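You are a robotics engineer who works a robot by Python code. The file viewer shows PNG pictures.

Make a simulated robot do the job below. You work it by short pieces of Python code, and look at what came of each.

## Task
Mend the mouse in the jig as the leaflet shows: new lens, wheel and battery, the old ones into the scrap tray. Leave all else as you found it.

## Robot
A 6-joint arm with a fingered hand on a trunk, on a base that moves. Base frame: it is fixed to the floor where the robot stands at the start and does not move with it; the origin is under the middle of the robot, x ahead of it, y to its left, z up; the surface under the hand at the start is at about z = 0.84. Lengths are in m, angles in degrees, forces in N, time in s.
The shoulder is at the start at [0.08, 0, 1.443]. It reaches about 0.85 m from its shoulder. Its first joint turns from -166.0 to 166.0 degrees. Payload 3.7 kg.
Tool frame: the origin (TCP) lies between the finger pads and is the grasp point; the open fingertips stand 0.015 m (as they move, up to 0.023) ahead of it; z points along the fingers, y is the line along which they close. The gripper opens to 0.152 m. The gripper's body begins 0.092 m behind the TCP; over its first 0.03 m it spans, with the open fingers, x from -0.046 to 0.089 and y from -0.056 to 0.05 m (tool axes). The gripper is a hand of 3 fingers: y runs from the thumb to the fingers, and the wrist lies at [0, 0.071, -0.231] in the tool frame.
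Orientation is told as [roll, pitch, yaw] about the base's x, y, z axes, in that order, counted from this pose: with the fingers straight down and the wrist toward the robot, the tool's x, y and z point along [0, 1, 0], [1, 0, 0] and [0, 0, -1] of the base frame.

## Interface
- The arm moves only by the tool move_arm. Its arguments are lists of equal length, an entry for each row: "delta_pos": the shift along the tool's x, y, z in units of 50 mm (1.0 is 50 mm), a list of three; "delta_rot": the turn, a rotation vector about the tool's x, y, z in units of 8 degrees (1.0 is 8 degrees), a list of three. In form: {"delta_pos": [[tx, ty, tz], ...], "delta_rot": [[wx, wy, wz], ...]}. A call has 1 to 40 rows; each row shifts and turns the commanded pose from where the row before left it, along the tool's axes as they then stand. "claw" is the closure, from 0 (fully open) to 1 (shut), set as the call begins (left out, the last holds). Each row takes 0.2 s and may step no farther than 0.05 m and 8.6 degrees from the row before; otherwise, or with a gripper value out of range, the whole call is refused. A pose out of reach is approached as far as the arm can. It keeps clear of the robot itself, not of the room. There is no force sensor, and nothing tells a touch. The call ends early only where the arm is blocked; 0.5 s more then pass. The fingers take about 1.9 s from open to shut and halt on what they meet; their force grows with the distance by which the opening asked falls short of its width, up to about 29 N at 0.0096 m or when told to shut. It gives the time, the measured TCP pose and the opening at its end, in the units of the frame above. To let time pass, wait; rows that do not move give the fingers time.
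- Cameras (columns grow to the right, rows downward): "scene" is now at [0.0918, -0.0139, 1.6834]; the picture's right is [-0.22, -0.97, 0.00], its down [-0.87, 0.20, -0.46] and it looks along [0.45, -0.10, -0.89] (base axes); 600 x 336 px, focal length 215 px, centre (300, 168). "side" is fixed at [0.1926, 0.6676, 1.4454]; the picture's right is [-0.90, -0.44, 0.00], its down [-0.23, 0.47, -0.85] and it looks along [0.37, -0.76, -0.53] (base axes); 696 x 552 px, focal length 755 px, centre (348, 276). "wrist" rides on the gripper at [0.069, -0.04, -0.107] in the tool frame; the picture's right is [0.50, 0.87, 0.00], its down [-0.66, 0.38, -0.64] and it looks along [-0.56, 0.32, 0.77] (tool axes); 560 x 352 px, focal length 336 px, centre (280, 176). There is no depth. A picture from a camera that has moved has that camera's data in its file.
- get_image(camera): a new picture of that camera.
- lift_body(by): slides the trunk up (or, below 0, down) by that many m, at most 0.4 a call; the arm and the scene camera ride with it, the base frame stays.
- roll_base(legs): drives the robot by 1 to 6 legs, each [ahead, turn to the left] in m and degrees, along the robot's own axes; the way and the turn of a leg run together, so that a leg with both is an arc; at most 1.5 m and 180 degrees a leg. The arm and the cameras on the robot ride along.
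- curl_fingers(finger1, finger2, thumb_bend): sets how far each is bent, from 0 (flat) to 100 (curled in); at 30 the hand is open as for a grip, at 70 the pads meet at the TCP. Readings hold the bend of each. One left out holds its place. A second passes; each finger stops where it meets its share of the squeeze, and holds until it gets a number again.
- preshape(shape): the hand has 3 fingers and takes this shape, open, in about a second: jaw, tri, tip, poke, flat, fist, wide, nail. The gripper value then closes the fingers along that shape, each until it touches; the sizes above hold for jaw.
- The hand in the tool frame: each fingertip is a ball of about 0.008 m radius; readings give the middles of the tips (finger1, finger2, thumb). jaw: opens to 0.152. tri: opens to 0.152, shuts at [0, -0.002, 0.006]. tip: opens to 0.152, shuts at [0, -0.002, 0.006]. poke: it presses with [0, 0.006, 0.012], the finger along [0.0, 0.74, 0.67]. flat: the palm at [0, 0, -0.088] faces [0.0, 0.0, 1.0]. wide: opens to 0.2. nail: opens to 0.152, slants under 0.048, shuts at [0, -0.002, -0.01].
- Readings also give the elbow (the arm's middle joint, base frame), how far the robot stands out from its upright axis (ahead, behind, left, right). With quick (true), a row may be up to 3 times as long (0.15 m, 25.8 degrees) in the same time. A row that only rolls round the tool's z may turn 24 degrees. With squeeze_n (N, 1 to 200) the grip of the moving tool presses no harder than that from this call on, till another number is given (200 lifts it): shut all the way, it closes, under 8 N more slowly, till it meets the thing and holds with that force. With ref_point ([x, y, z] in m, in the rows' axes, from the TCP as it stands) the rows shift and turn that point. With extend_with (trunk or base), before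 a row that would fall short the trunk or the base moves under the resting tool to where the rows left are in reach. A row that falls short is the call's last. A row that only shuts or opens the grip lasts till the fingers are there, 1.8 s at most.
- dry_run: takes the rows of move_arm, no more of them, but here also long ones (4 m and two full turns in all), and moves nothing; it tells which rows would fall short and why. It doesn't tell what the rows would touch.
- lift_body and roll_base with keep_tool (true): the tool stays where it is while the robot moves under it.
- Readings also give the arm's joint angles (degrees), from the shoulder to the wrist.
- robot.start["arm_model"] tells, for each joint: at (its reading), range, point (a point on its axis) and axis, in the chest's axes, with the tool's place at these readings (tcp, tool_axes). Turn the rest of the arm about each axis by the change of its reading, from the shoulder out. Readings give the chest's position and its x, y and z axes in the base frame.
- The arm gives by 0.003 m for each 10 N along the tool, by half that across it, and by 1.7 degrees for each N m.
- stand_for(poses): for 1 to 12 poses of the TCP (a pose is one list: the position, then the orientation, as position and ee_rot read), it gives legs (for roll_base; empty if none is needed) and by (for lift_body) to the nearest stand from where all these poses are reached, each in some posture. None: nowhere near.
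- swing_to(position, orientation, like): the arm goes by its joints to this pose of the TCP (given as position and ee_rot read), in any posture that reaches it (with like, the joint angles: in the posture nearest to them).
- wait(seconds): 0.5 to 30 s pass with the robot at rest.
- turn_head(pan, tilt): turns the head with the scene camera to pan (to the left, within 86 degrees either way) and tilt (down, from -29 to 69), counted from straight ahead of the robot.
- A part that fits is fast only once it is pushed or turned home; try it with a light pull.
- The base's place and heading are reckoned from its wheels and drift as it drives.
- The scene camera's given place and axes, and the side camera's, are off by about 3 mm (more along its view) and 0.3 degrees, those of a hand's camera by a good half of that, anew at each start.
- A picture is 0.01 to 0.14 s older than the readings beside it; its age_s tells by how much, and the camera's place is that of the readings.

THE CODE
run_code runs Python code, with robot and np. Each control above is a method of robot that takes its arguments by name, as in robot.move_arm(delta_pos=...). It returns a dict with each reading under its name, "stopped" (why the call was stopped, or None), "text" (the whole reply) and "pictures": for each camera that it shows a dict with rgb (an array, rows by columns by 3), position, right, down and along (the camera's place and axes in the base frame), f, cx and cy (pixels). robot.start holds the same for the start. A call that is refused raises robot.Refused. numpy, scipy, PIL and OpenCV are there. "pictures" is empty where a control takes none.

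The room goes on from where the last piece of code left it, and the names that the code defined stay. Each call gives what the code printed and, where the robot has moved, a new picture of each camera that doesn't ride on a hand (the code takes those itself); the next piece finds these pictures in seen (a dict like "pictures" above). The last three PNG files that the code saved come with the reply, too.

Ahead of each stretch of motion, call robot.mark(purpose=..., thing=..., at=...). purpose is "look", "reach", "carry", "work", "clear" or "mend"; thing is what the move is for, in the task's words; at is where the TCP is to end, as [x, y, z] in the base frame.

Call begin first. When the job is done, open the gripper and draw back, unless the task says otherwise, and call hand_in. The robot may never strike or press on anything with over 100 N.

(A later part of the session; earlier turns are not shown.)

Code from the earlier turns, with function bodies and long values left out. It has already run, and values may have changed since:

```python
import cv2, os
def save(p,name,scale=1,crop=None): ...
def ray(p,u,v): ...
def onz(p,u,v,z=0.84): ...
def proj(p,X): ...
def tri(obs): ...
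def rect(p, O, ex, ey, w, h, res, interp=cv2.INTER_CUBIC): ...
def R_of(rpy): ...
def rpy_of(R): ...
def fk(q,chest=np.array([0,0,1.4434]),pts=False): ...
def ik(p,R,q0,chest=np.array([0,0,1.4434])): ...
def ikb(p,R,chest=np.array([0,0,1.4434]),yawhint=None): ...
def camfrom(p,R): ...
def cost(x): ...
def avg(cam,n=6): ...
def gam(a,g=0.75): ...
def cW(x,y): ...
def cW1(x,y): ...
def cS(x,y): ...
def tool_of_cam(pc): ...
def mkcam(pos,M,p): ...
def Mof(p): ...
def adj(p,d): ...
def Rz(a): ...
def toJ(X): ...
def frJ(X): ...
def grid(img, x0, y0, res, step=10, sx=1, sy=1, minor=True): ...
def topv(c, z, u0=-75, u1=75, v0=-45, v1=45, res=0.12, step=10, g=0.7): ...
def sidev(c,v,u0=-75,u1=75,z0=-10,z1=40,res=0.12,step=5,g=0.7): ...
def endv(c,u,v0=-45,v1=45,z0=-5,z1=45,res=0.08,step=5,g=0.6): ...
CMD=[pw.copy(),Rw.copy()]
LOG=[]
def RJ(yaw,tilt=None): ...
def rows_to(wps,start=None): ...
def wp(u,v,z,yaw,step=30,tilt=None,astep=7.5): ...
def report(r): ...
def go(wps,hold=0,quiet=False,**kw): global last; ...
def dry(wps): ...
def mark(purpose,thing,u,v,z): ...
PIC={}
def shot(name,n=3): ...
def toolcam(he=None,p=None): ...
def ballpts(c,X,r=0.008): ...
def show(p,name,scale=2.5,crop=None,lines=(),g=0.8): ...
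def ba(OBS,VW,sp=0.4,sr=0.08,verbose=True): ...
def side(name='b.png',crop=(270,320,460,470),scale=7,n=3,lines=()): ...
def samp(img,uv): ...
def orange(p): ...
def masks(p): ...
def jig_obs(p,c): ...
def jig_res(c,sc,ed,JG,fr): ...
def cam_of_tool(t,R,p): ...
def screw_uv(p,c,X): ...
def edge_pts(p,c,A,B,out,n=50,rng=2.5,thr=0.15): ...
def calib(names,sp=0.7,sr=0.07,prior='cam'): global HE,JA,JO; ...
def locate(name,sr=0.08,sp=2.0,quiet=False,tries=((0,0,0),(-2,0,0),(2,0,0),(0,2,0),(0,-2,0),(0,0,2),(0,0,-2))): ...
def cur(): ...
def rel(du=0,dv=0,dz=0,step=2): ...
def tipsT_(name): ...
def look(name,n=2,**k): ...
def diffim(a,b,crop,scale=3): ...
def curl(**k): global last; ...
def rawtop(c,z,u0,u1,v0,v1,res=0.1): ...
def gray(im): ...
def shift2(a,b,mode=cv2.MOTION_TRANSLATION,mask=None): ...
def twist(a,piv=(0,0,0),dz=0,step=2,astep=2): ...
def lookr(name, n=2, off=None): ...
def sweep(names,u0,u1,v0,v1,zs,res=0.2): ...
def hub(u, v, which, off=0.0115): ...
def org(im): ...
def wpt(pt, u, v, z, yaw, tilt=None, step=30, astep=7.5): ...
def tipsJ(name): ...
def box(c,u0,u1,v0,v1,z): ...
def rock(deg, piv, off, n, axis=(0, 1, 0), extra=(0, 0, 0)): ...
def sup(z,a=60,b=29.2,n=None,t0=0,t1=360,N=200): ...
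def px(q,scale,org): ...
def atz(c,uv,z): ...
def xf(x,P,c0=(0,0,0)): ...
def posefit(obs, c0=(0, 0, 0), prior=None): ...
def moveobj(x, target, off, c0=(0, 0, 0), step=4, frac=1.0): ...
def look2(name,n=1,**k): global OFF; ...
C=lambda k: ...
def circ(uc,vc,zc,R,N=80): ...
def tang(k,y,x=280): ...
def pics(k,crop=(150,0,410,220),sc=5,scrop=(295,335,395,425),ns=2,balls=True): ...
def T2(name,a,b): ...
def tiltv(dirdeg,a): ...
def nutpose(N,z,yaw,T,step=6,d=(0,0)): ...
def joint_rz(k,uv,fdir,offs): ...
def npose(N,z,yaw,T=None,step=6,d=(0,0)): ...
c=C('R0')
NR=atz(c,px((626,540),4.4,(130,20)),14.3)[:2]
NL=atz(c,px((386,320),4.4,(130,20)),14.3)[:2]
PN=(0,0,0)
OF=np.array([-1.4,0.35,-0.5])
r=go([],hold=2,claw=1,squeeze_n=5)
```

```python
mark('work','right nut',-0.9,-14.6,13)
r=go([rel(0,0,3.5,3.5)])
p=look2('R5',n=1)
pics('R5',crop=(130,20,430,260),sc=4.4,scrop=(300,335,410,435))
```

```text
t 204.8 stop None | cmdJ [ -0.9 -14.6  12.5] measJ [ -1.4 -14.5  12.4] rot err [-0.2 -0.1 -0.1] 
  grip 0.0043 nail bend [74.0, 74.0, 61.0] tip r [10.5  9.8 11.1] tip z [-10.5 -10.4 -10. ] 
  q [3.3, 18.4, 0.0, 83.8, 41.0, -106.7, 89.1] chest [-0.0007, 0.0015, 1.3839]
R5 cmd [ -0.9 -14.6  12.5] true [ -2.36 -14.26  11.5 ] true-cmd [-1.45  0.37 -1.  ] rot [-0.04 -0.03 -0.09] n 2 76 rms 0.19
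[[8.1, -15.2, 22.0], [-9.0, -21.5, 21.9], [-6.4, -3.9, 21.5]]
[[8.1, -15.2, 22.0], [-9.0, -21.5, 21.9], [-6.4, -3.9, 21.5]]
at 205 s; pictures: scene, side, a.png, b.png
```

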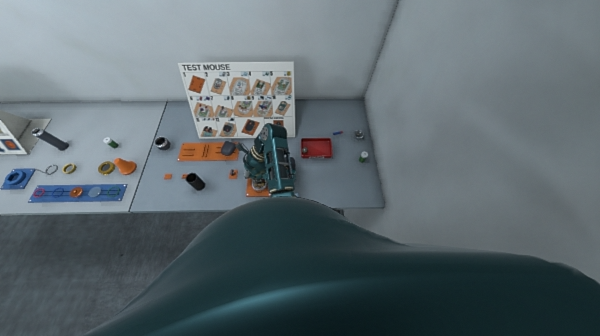

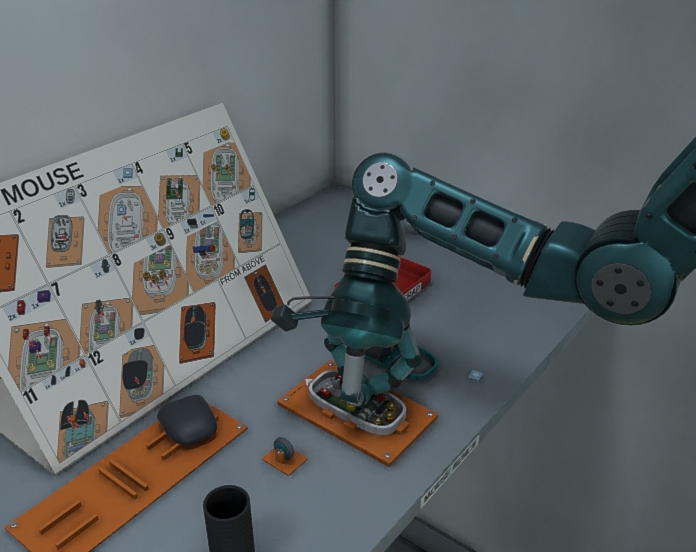

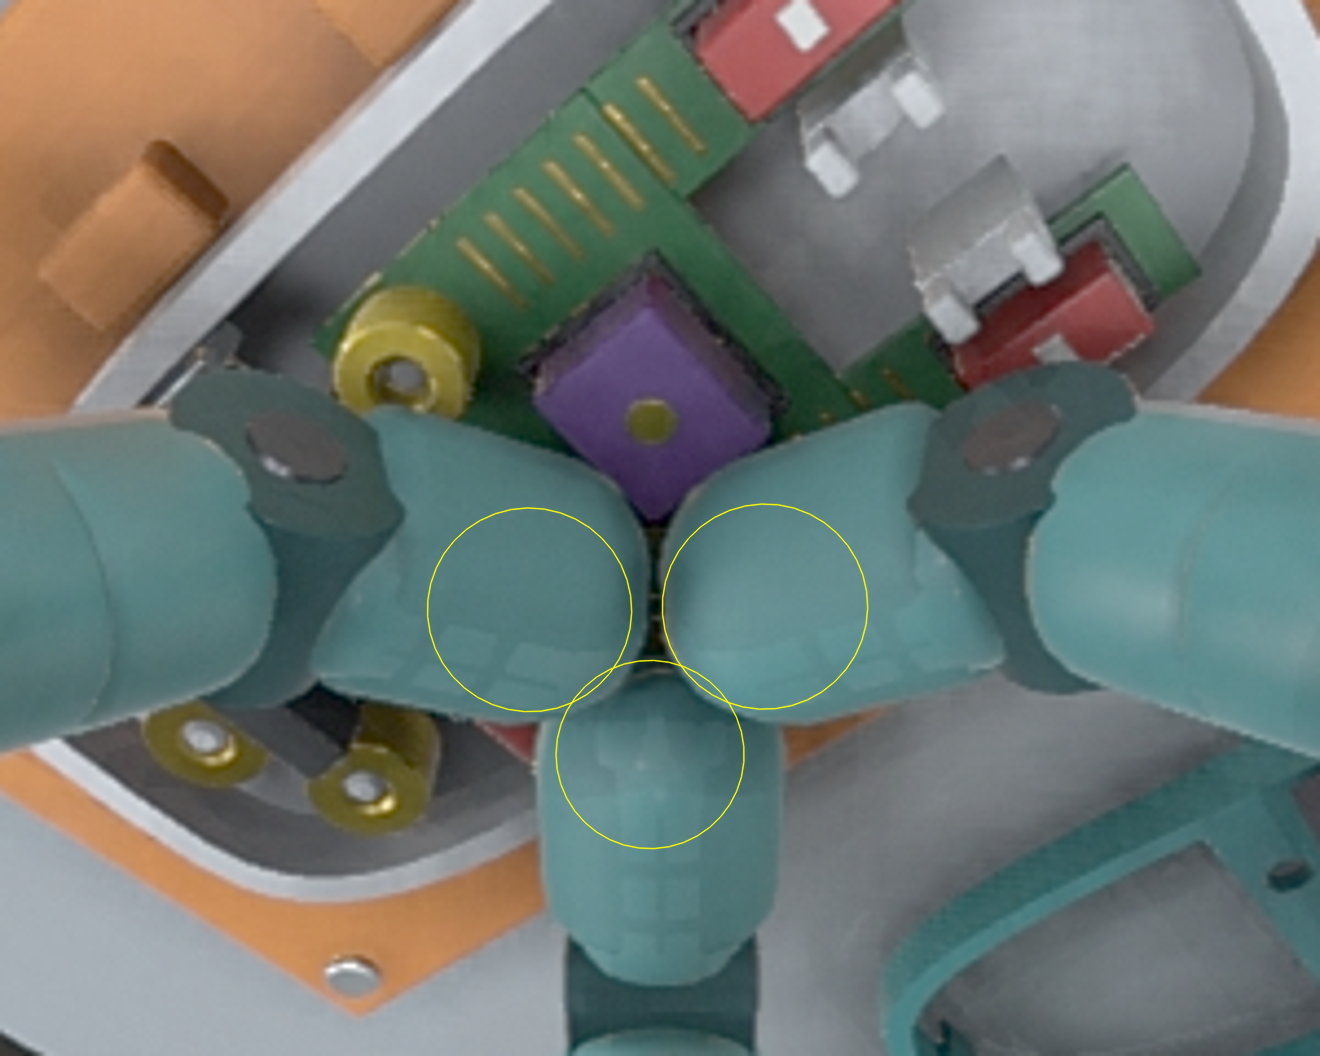

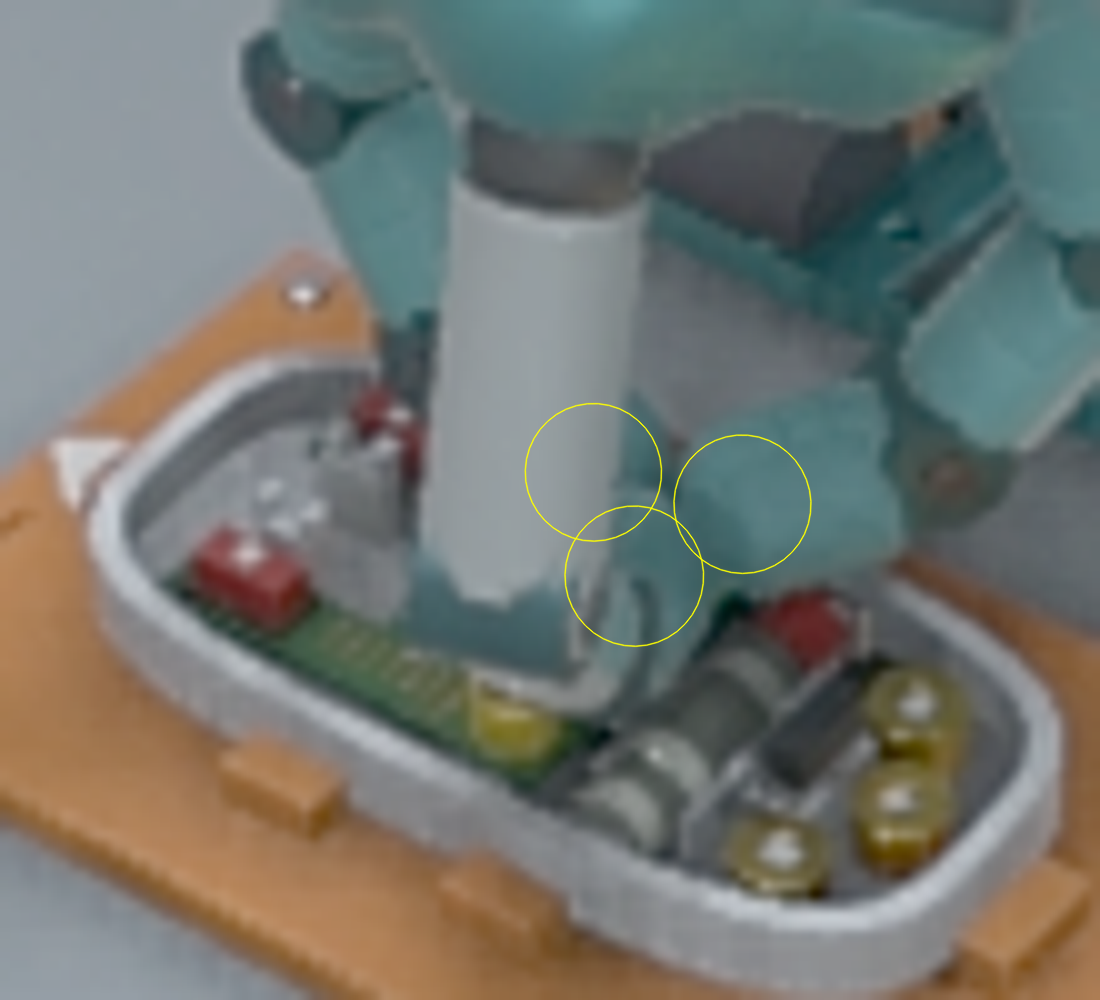

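```python
def pshift(a,b,box):
    x0,y0,x1,y1=box
    A=cv2.cvtColor(a['rgb'],cv2.COLOR_RGB2GRAY).astype(np.float32);B=cv2.cvtColor(b['rgb'],cv2.COLOR_RGB2GRAY).astype(np.float32)
    k=6;m=7
    T=cv2.resize(A[y0:y1,x0:x1],None,fx=k,fy=k,interpolation=cv2.INTER_CUBIC)
    I=cv2.resize(B[y0-m:y1+m,x0-m:x1+m],None,fx=k,fy=k,interpolation=cv2.INTER_CUBIC)
    res=cv2.matchTemplate(I,T,cv2.TM_CCOEFF_NORMED);_,mx,_,loc=cv2.minMaxLoc(res)
    return round(loc[0]/k-m,2),round(loc[1]/k-m,2),round(mx,2)
BOX={'frontL':(310,383,329,399),'rear':(386,410,405,428),'wL':(370,415,386,428)}
def basechk(s=None):
    s=s or avg('side',3)
    print('  base px shift',{k:pshift(PIC['sP1'],s,b) for k,b in BOX.items()});return s
for k in ['sR2','sR4','sR5']: basechk(PIC[k])
def lever(z,a,dirdeg=170,N=None,yaw=-70,step=3):
    N=NR if N is None else N
    return (frJ([N[0]-OF[0],N[1]-OF[1],z]),RJ(yaw,tiltv(dirdeg,a)),step,3)
r=go([lever(9,0,step=4),lever(7.8,4)])
p=look2('R6',n=1);basechk()
pics('R6',crop=(130,20,430,260),sc=4.4,scrop=(300,335,410,435))
```

```text
base px shift {'frontL': (-0.33, -0.17, 0.96), 'rear': (-0.17, -0.33, 0.92), 'wL': (-0.17, -0.17, 0.91)}
  base px shift {'frontL': (-0.5, 0.0, 0.96), 'rear': (-0.5, 0.0, 0.93), 'wL': (-0.33, 0.0, 0.92)}
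  base px shift {'frontL': (-0.83, -0.5, 0.96), 'rear': (-0.33, -0.83, 0.91), 'wL': (-0.33, -0.17, 0.93)}
t 205.9 stop None | cmdJ [ -0.9 -14.6   7.8] measJ [ -0.3 -14.2  10.1] rot err [ 0.3 -0.4 -0.1] 
  grip 0.0047 nail bend [74.0, 74.0, 61.0] tip r [10.5  9.8 11.1] tip z [-10.5 -10.4 -10. ] 
  q [4.2, 20.9, 0.0, 78.4, 42.7, -107.6, 89.2] chest [-0.0003, 0.0004, 1.3843]
R6 cmd [ -0.9 -14.6   7.8] true [ -2.44 -14.3    8.8 ] true-cmd [-1.53  0.34  1.  ] rot [ 0.03 -0.23 -0.14] n 2 78 rms 0.33
[[8.7, -15.4, 18.6], [-8.4, -21.7, 19.5], [-5.8, -4.1, 19.2]]
[[8.7, -15.4, 18.6], [-8.4, -21.7, 19.5], [-5.8, -4.1, 19.2]]
  base px shift {'frontL': (-0.5, 0.0, 0.95), 'rear': (-0.5, 0.0, 0.96), 'wL': (-0.67, 0.0, 0.94)}
at 206 s; pictures: scene, side, a.png, b.png
```

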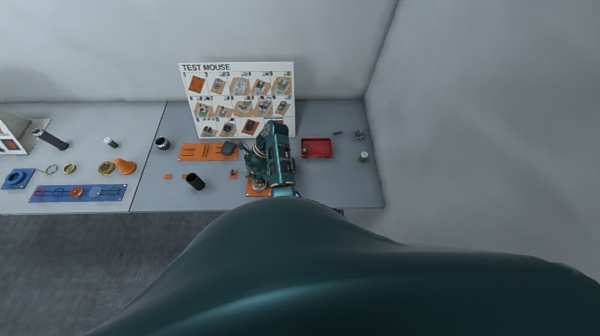

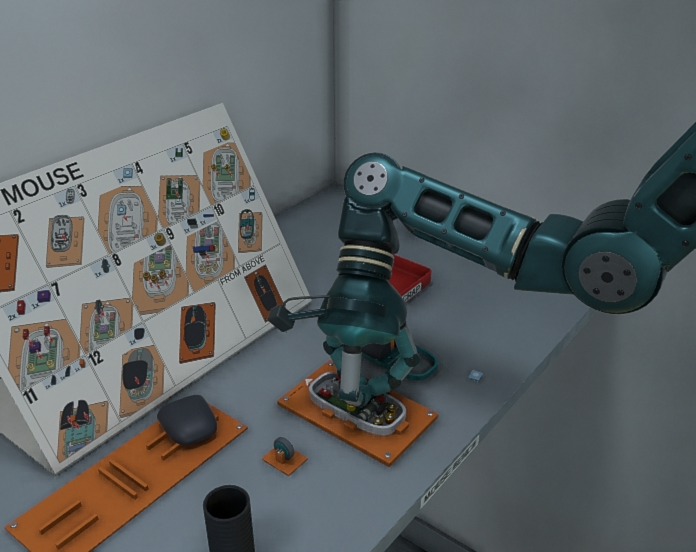

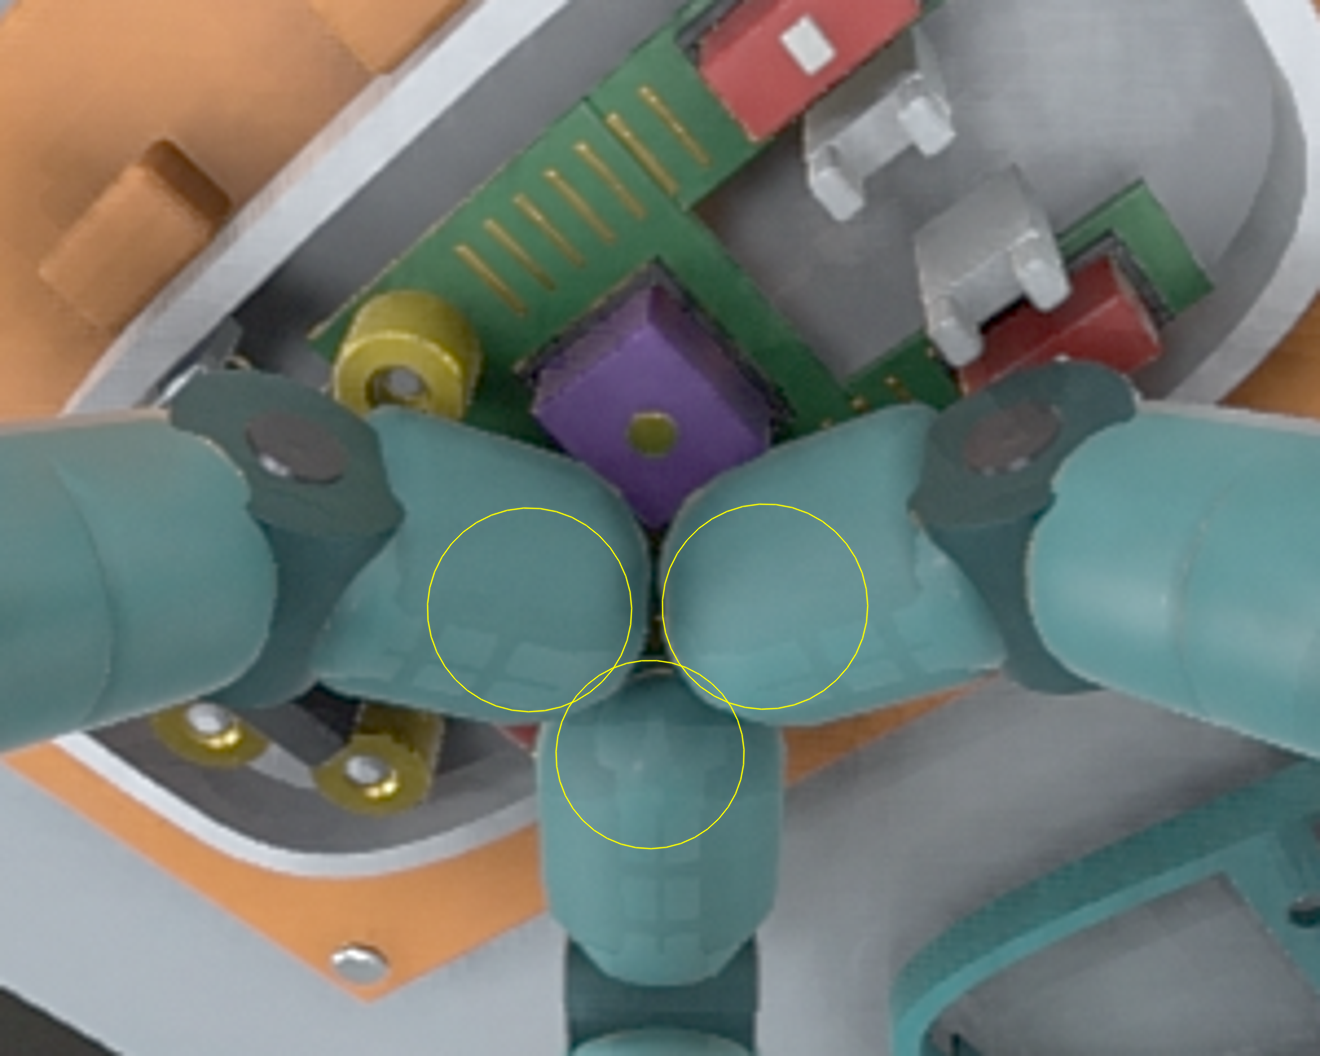

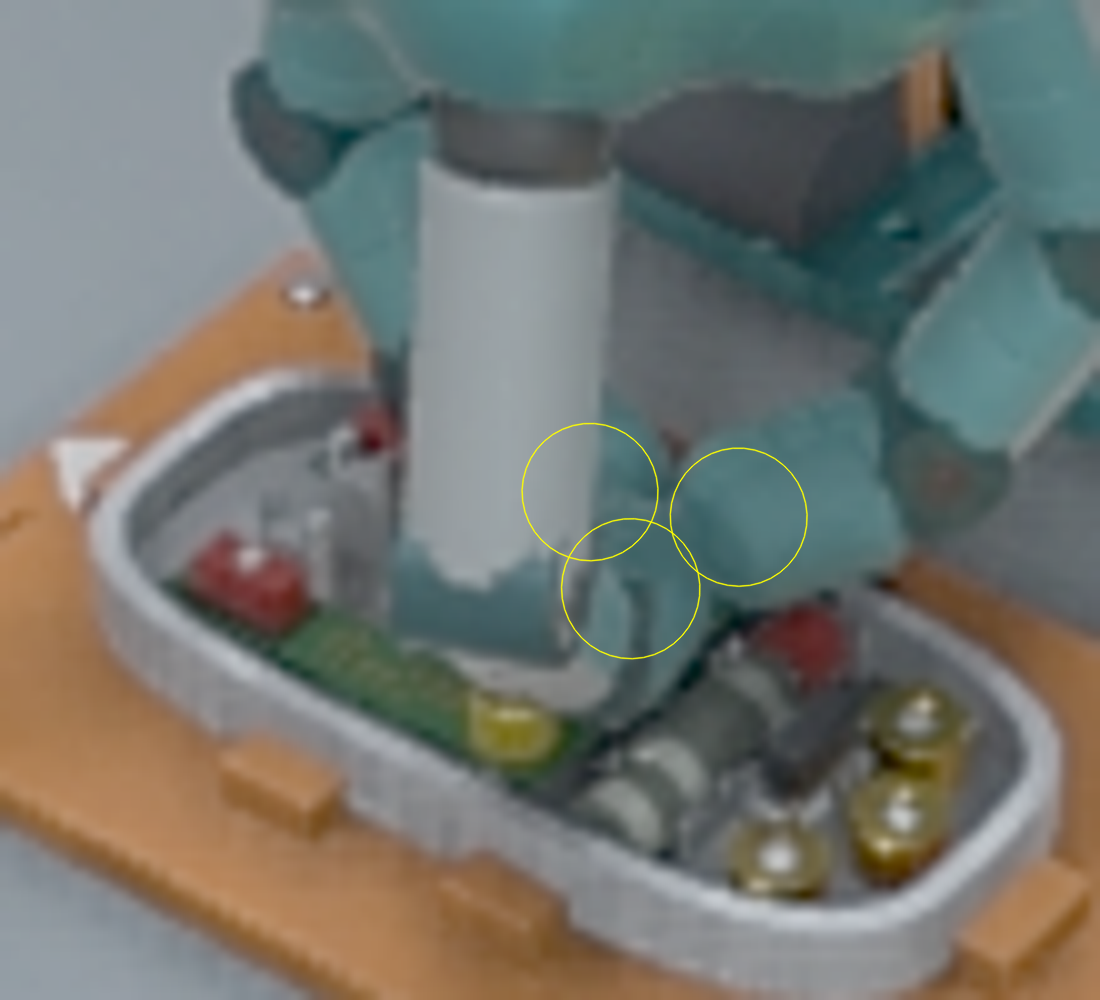

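```python
r=go([lever(6.8,8)])
p=look2('R7',n=1);basechk()
pics('R7',crop=(130,20,430,260),sc=4.4,scrop=(300,335,410,435))
```

```text
t 206.7 stop None | cmdJ [ -0.9 -14.6   6.8] measJ [  0.5 -14.5  10.8] rot err [ 0.1 -0.9 -0. ] 
  grip 0.0044 nail bend [75.0, 73.0, 61.0] tip r [ 9.2 12.2 11.1] tip z [-10.6  -8.9 -10. ] 
  q [4.7, 23.5, 0.0, 73.6, 44.0, -108.7, 89.5] chest [-0.001, -0.0005, 1.3843]
R7 cmd [ -0.9 -14.6   6.8] true [ -2.02 -14.36   9.48] true-cmd [-1.11  0.27  2.68] rot [ 0.01 -0.9  -0.08] n 1 77 rms 0.65
[[8.3, -16.1, 18.9], [-8.0, -24.5, 18.9], [-4.8, -4.3, 20.2]]
[[8.3, -16.1, 18.9], [-8.0, -24.5, 18.9], [-4.8, -4.3, 20.2]]
  base px shift {'frontL': (-0.67, 0.17, 0.96), 'rear': (-0.33, -0.33, 0.98), 'wL': (-0.17, -0.17, 0.95)}
at 213 s; pictures: scene, side, a.png, b.png
```

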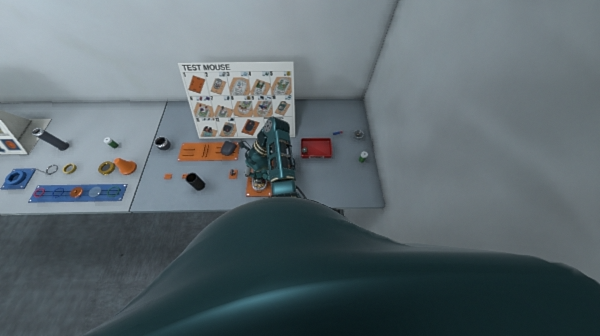

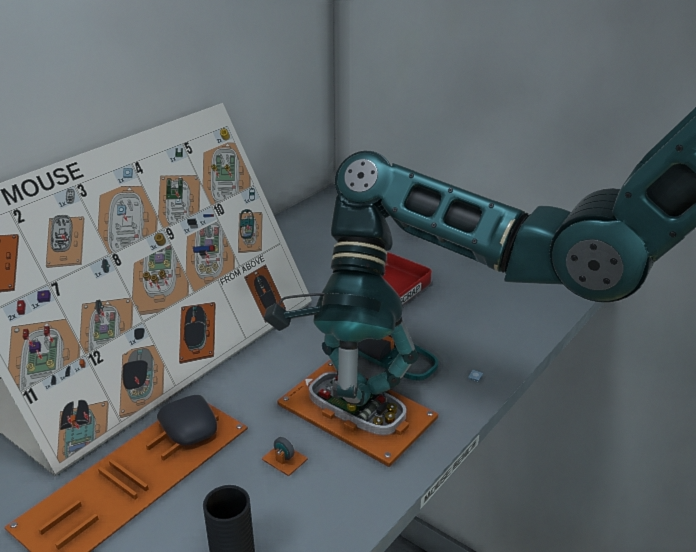

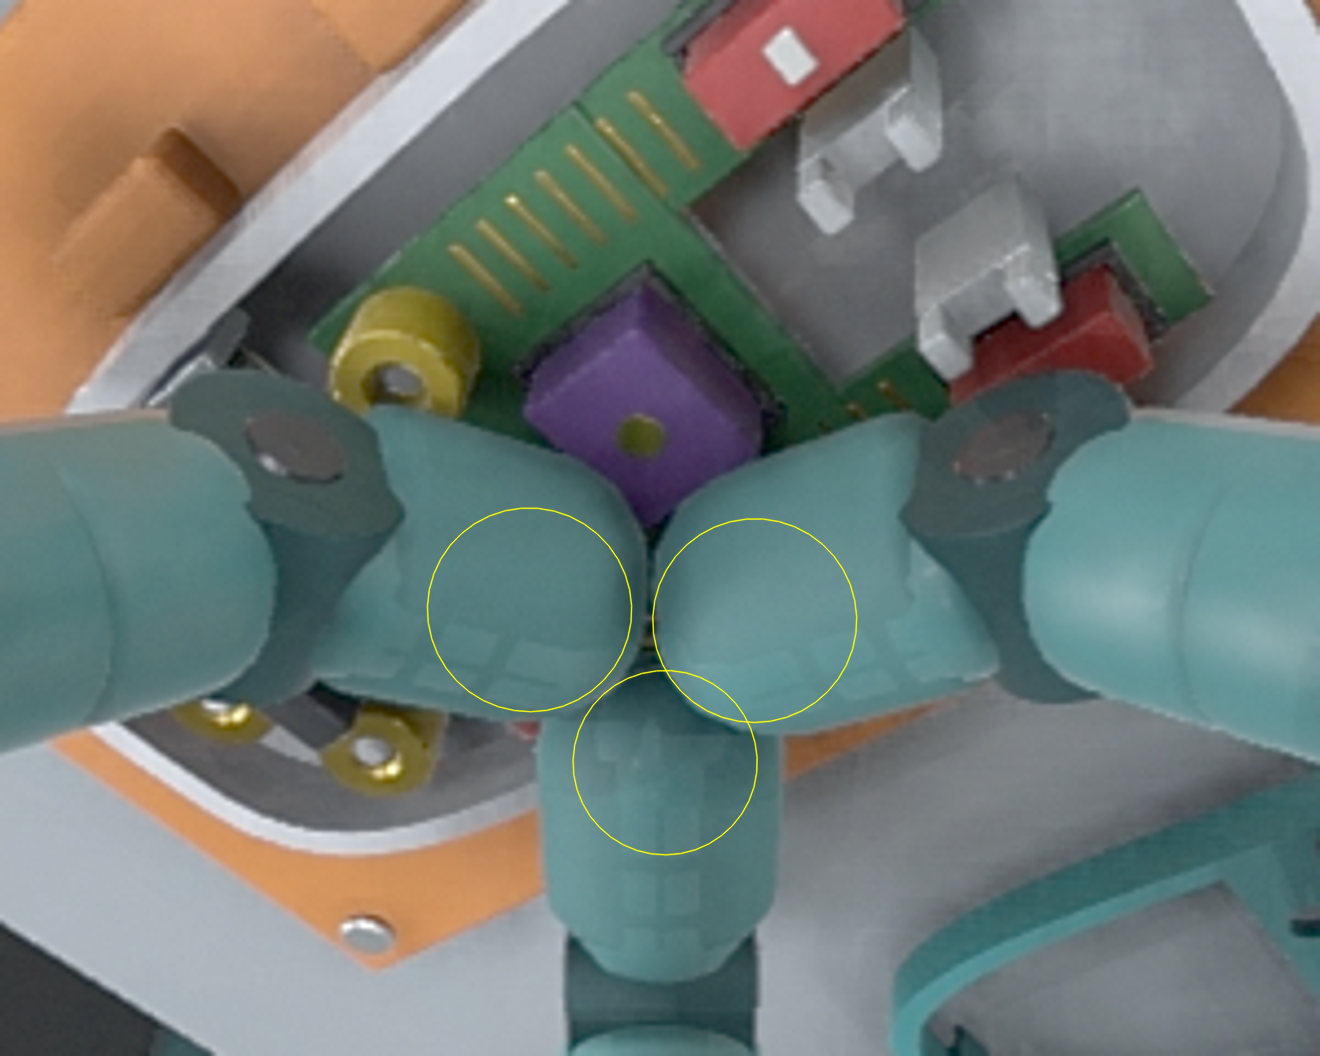

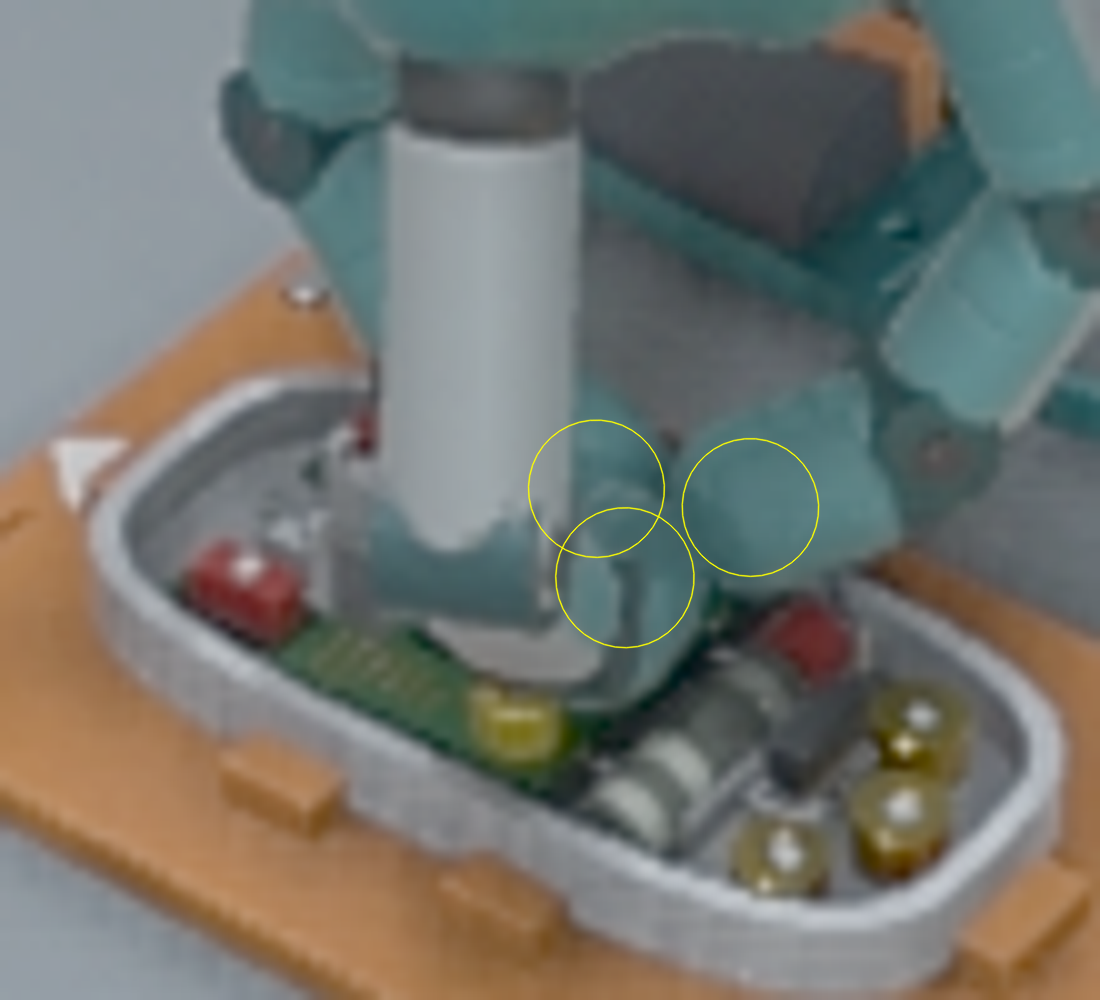

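```python
r=go([lever(5.8,11.5)])
p=look2('R8',n=1);basechk(avg('side',1))
pics('R8',crop=(130,20,430,260),sc=4.4,scrop=(300,335,410,435),ns=1)
```

```text
t 213.7 stop None | cmdJ [ -0.9 -14.6   5.8] measJ [  0.8 -14.   10.5] rot err [-0.1 -1.1 -0.3] 
  grip 0.0051 nail bend [75.0, 74.0, 61.0] tip r [ 9.1 12.2 11.1] tip z [-10.2  -8.9 -10. ] 
  q [5.1, 26.1, 0.0, 68.6, 44.8, -109.4, 90.2] chest [-0.003, -0.0004, 1.3851]
R8 cmd [ -0.9 -14.6   5.8] true [ -1.55 -14.92  10.95] true-cmd [-0.65 -0.29  5.15] rot [-0.03 -1.08 -0.35] n 1 73 rms 0.5
[[9.2, -15.9, 19.3], [-7.1, -25.1, 20.6], [-3.7, -4.9, 21.9]]
[[9.2, -15.9, 19.3], [-7.1, -25.1, 20.6], [-3.7, -4.9, 21.9]]
  base px shift {'frontL': (-0.67, 0.17, 0.94), 'rear': (-0.17, -0.5, 0.97), 'wL': (-0.17, -0.33, 0.94)}
at 216 s; pictures: scene, side, a.png, b.png
```

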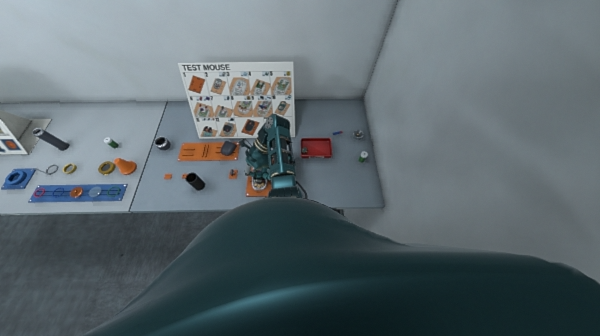

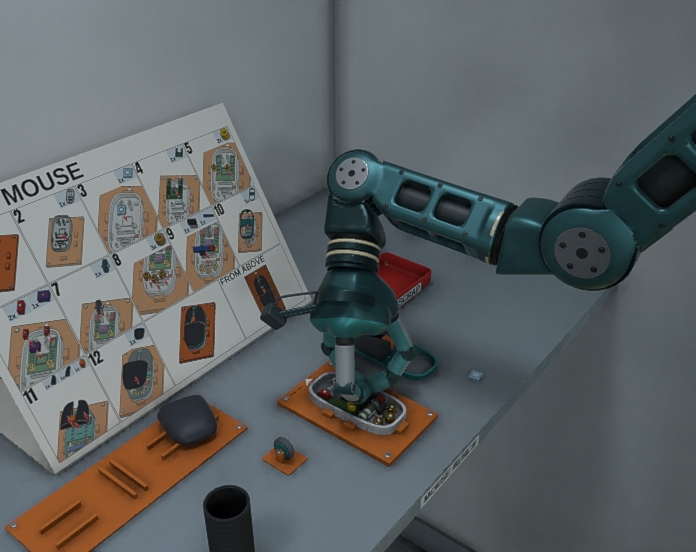

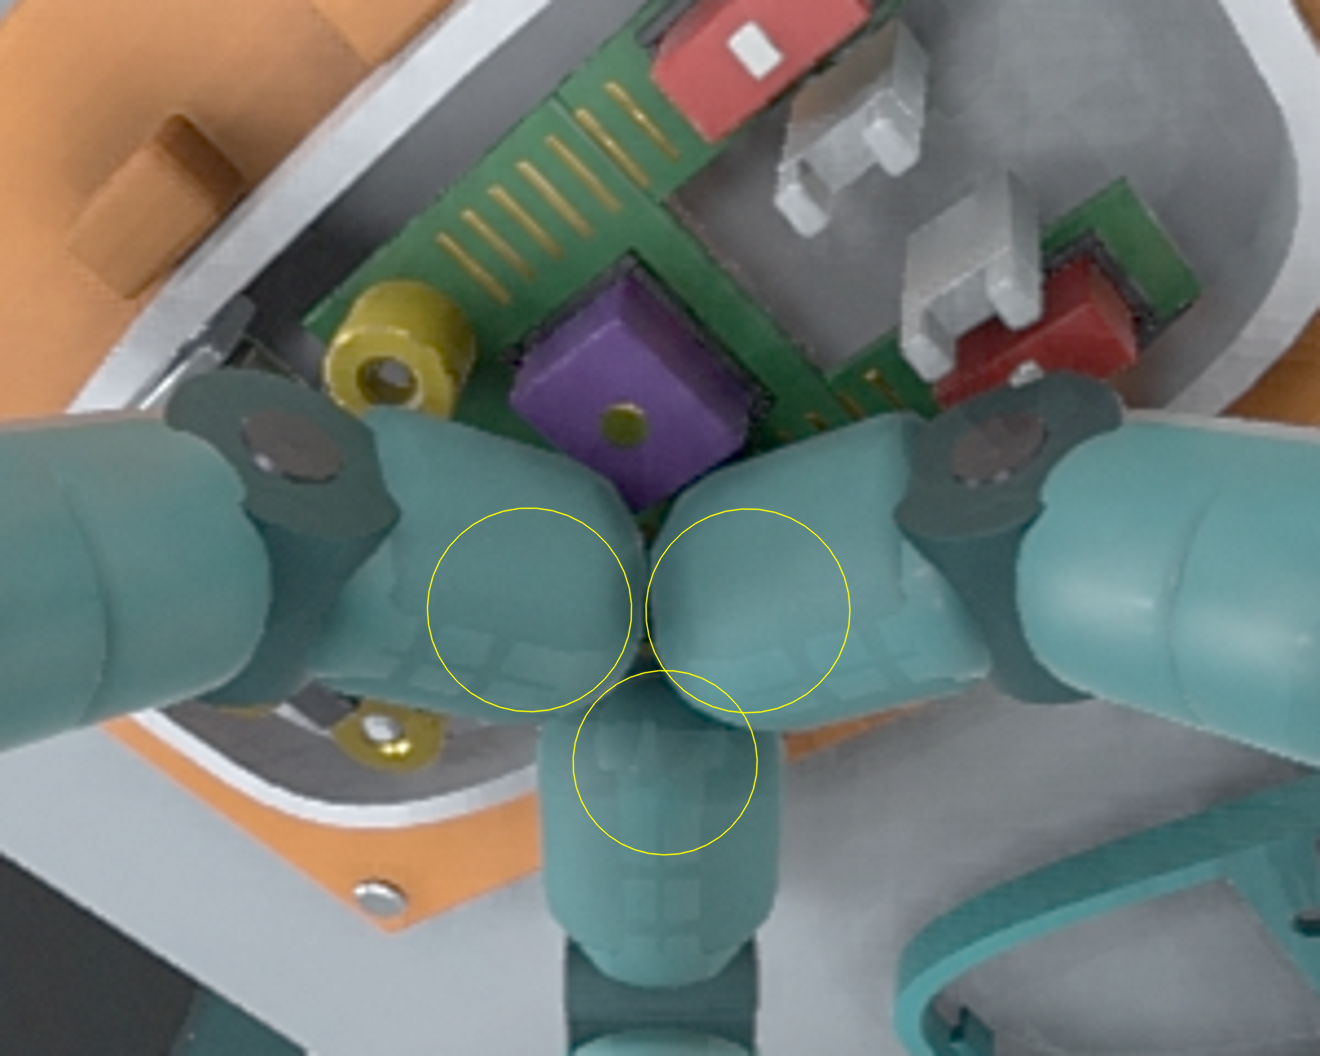

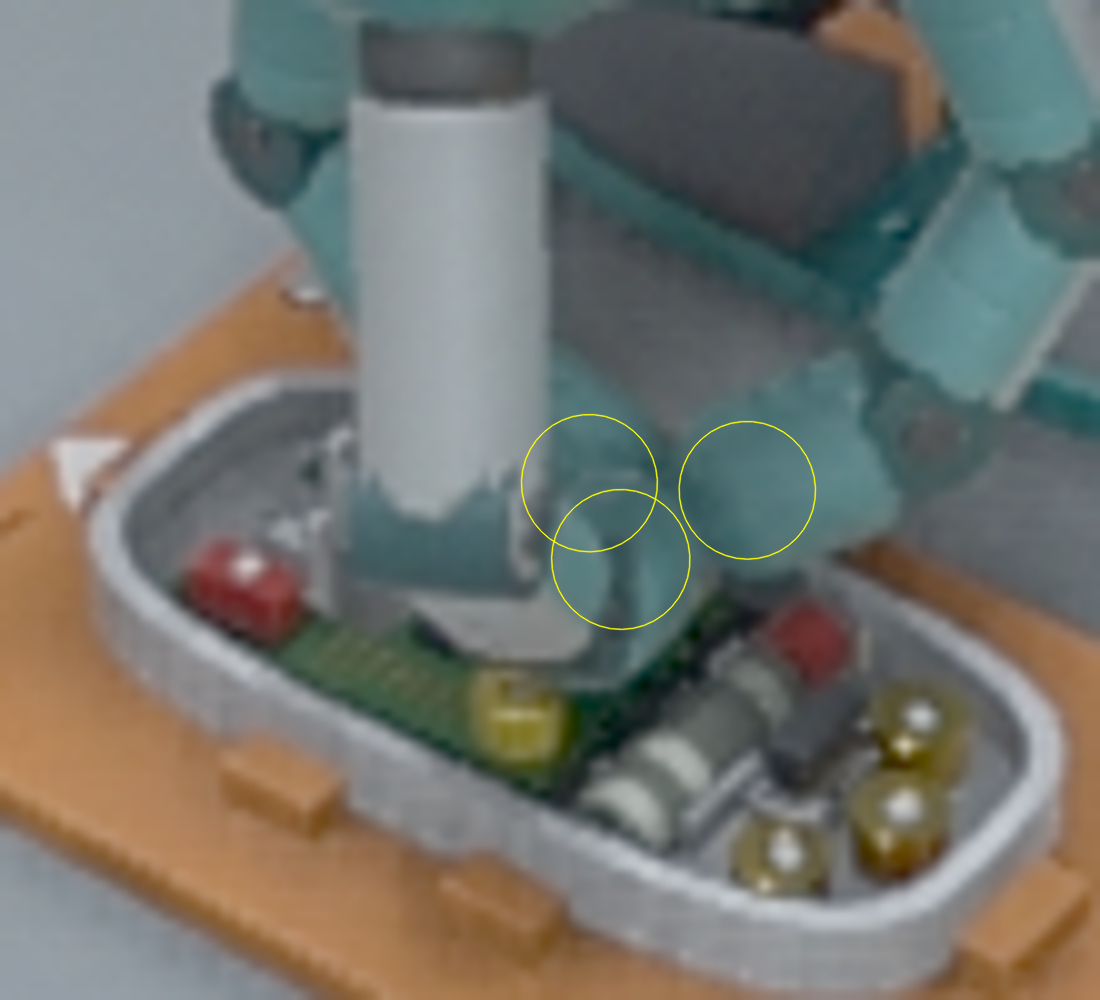

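```python
r=go([lever(11.5,8,step=6),lever(15,3,step=4)])
p=look2('R9',n=1);basechk(avg('side',2))
pics('R9',crop=(130,20,430,260),sc=4.4,scrop=(300,335,410,435),ns=2)
```

```text
t 217.2 stop None | cmdJ [ -0.9 -14.6  15. ] measJ [ -2.  -16.3  15.7] rot err [-0.1 -0.  -0.1] 
  grip 0.0047 nail bend [74.0, 74.0, 92.0] tip r [10.5 10.2 10.6] tip z [ -9.3  -9.6 -11.7] 
  q [3.9, 20.4, 0.0, 80.8, 42.4, -108.5, 90.1] chest [0.0004, -0.0002, 1.3853]
R9 cmd [ -0.9 -14.6  15. ] true [ -3.1  -14.84  14.88] true-cmd [-2.19 -0.21 -0.12] rot [-0.02  0.02  0.01] n 2 73 rms 0.37
[[7.7, -16.5, 23.6], [-9.5, -22.5, 24.8], [-6.4, -5.1, 26.9]]
[[7.7, -16.5, 23.6], [-9.5, -22.5, 24.8], [-6.4, -5.1, 26.9]]
  base px shift {'frontL': (-0.33, 0.17, 0.95), 'rear': (-0.33, 0.0, 0.95), 'wL': (-0.5, 0.0, 0.93)}
at 217 s; pictures: scene, side, a.png, b.png
```

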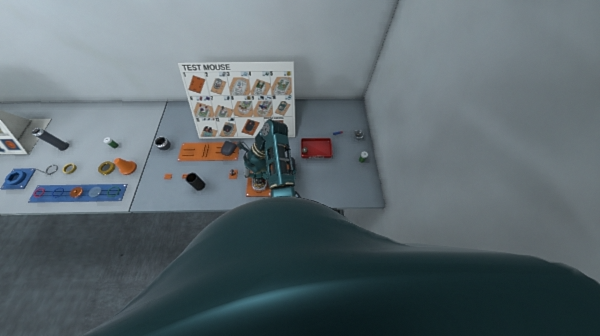

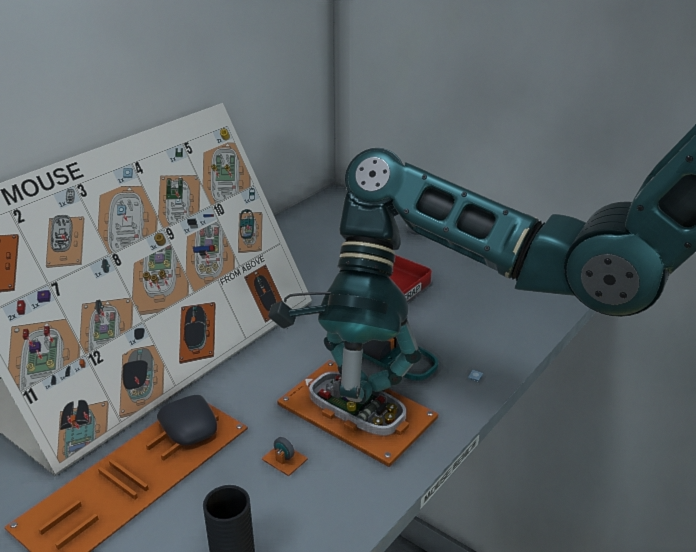

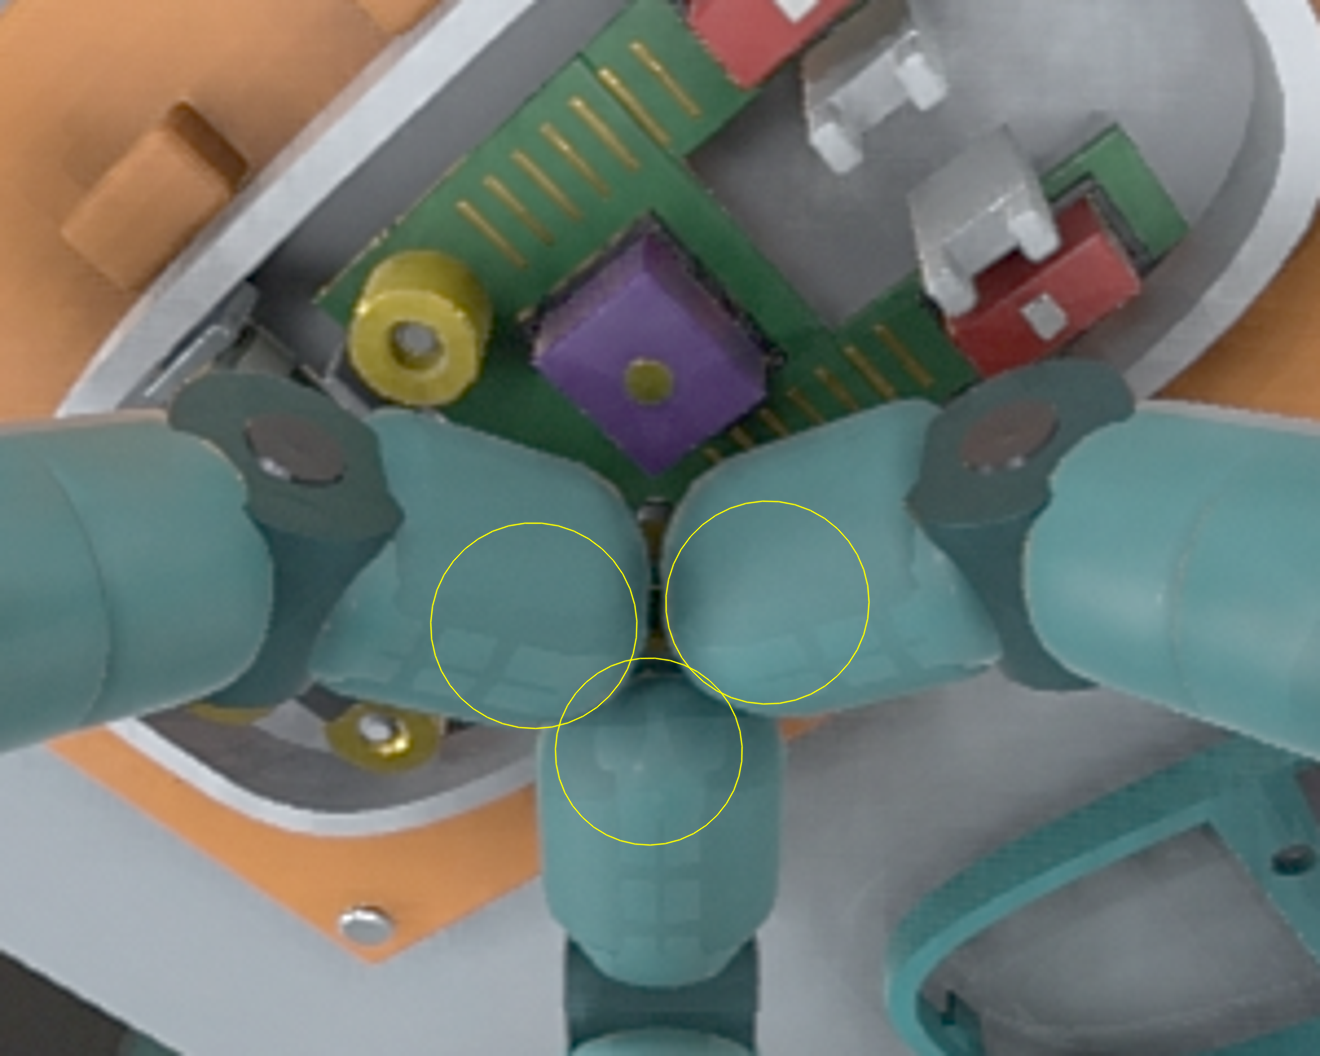

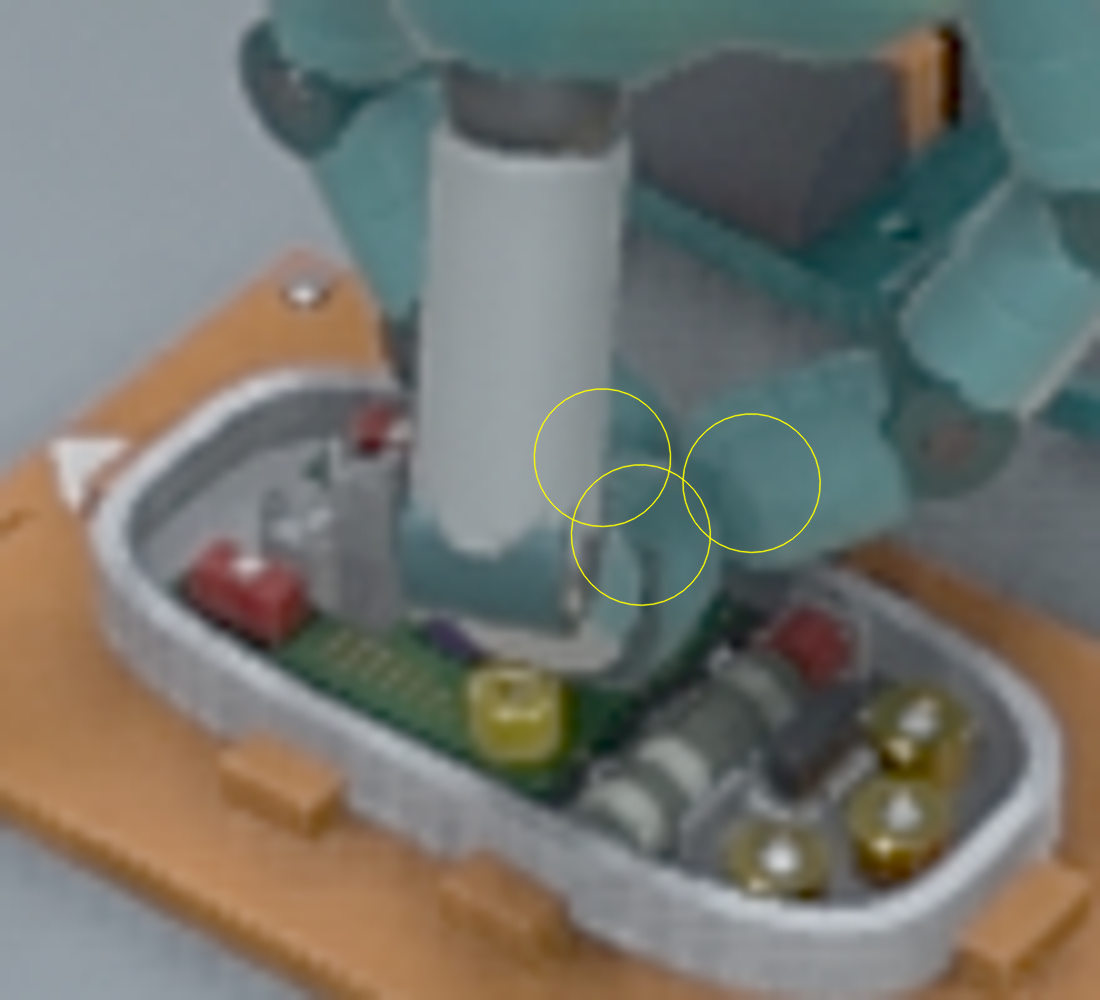

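```python
PK1=np.array([-50.,100.])
mark('carry','right nut',PK1[0],PK1[1],-8)
T3=tiltv(170,2)
W=[lever(28,2,step=13),wp(-25,40,34,-70,tilt=T3),wp(-48,95,22,-70,tilt=T3),wp(PK1[0],PK1[1],2,-70,tilt=T3,step=12)]
dry(W)
r=go(W)
p=look2('S0',n=2)
pics('S0',crop=(100,0,480,300),sc=3.4,scrop=(255,400,375,510),ns=3)
```

```text
9 rows: every row is in reach
fingertips at the last pose, as now bent (base frame): [[0.458, 0.165, 0.86], [0.441, 0.162, 0.862], [0.447, 0.179, 0.863]]
t 219.5 stop None | cmdJ [-50. 100.   2.] measJ [-50.1 100.9   2.3] rot err [-0.1  0.2 -0. ] 
  grip 0.0047 nail bend [74.0, 74.0, 92.0] tip r [10.5 10.2 10.6] tip z [ -9.3  -9.6 -11.7] 
  q [-13.8, 17.0, 0.0, 83.3, 41.2, -95.6, 102.1] chest [0.0007, -0.0, 1.3853]
S0 cmd [-50. 100.   2.] true [-53.9   98.1   -0.23] true-cmd [-3.9  -1.9  -2.23] rot [-0.03  0.01 -0.02] n 1 67 rms 0.53
[[-43.2, 96.5, 8.7], [-60.5, 90.5, 9.6], [-57.4, 107.9, 11.7]]
[[-43.2, 96.5, 8.7], [-60.5, 90.5, 9.6], [-57.4, 107.9, 11.7]]
at 220 s; pictures: scene, side, a.png, b.png
```

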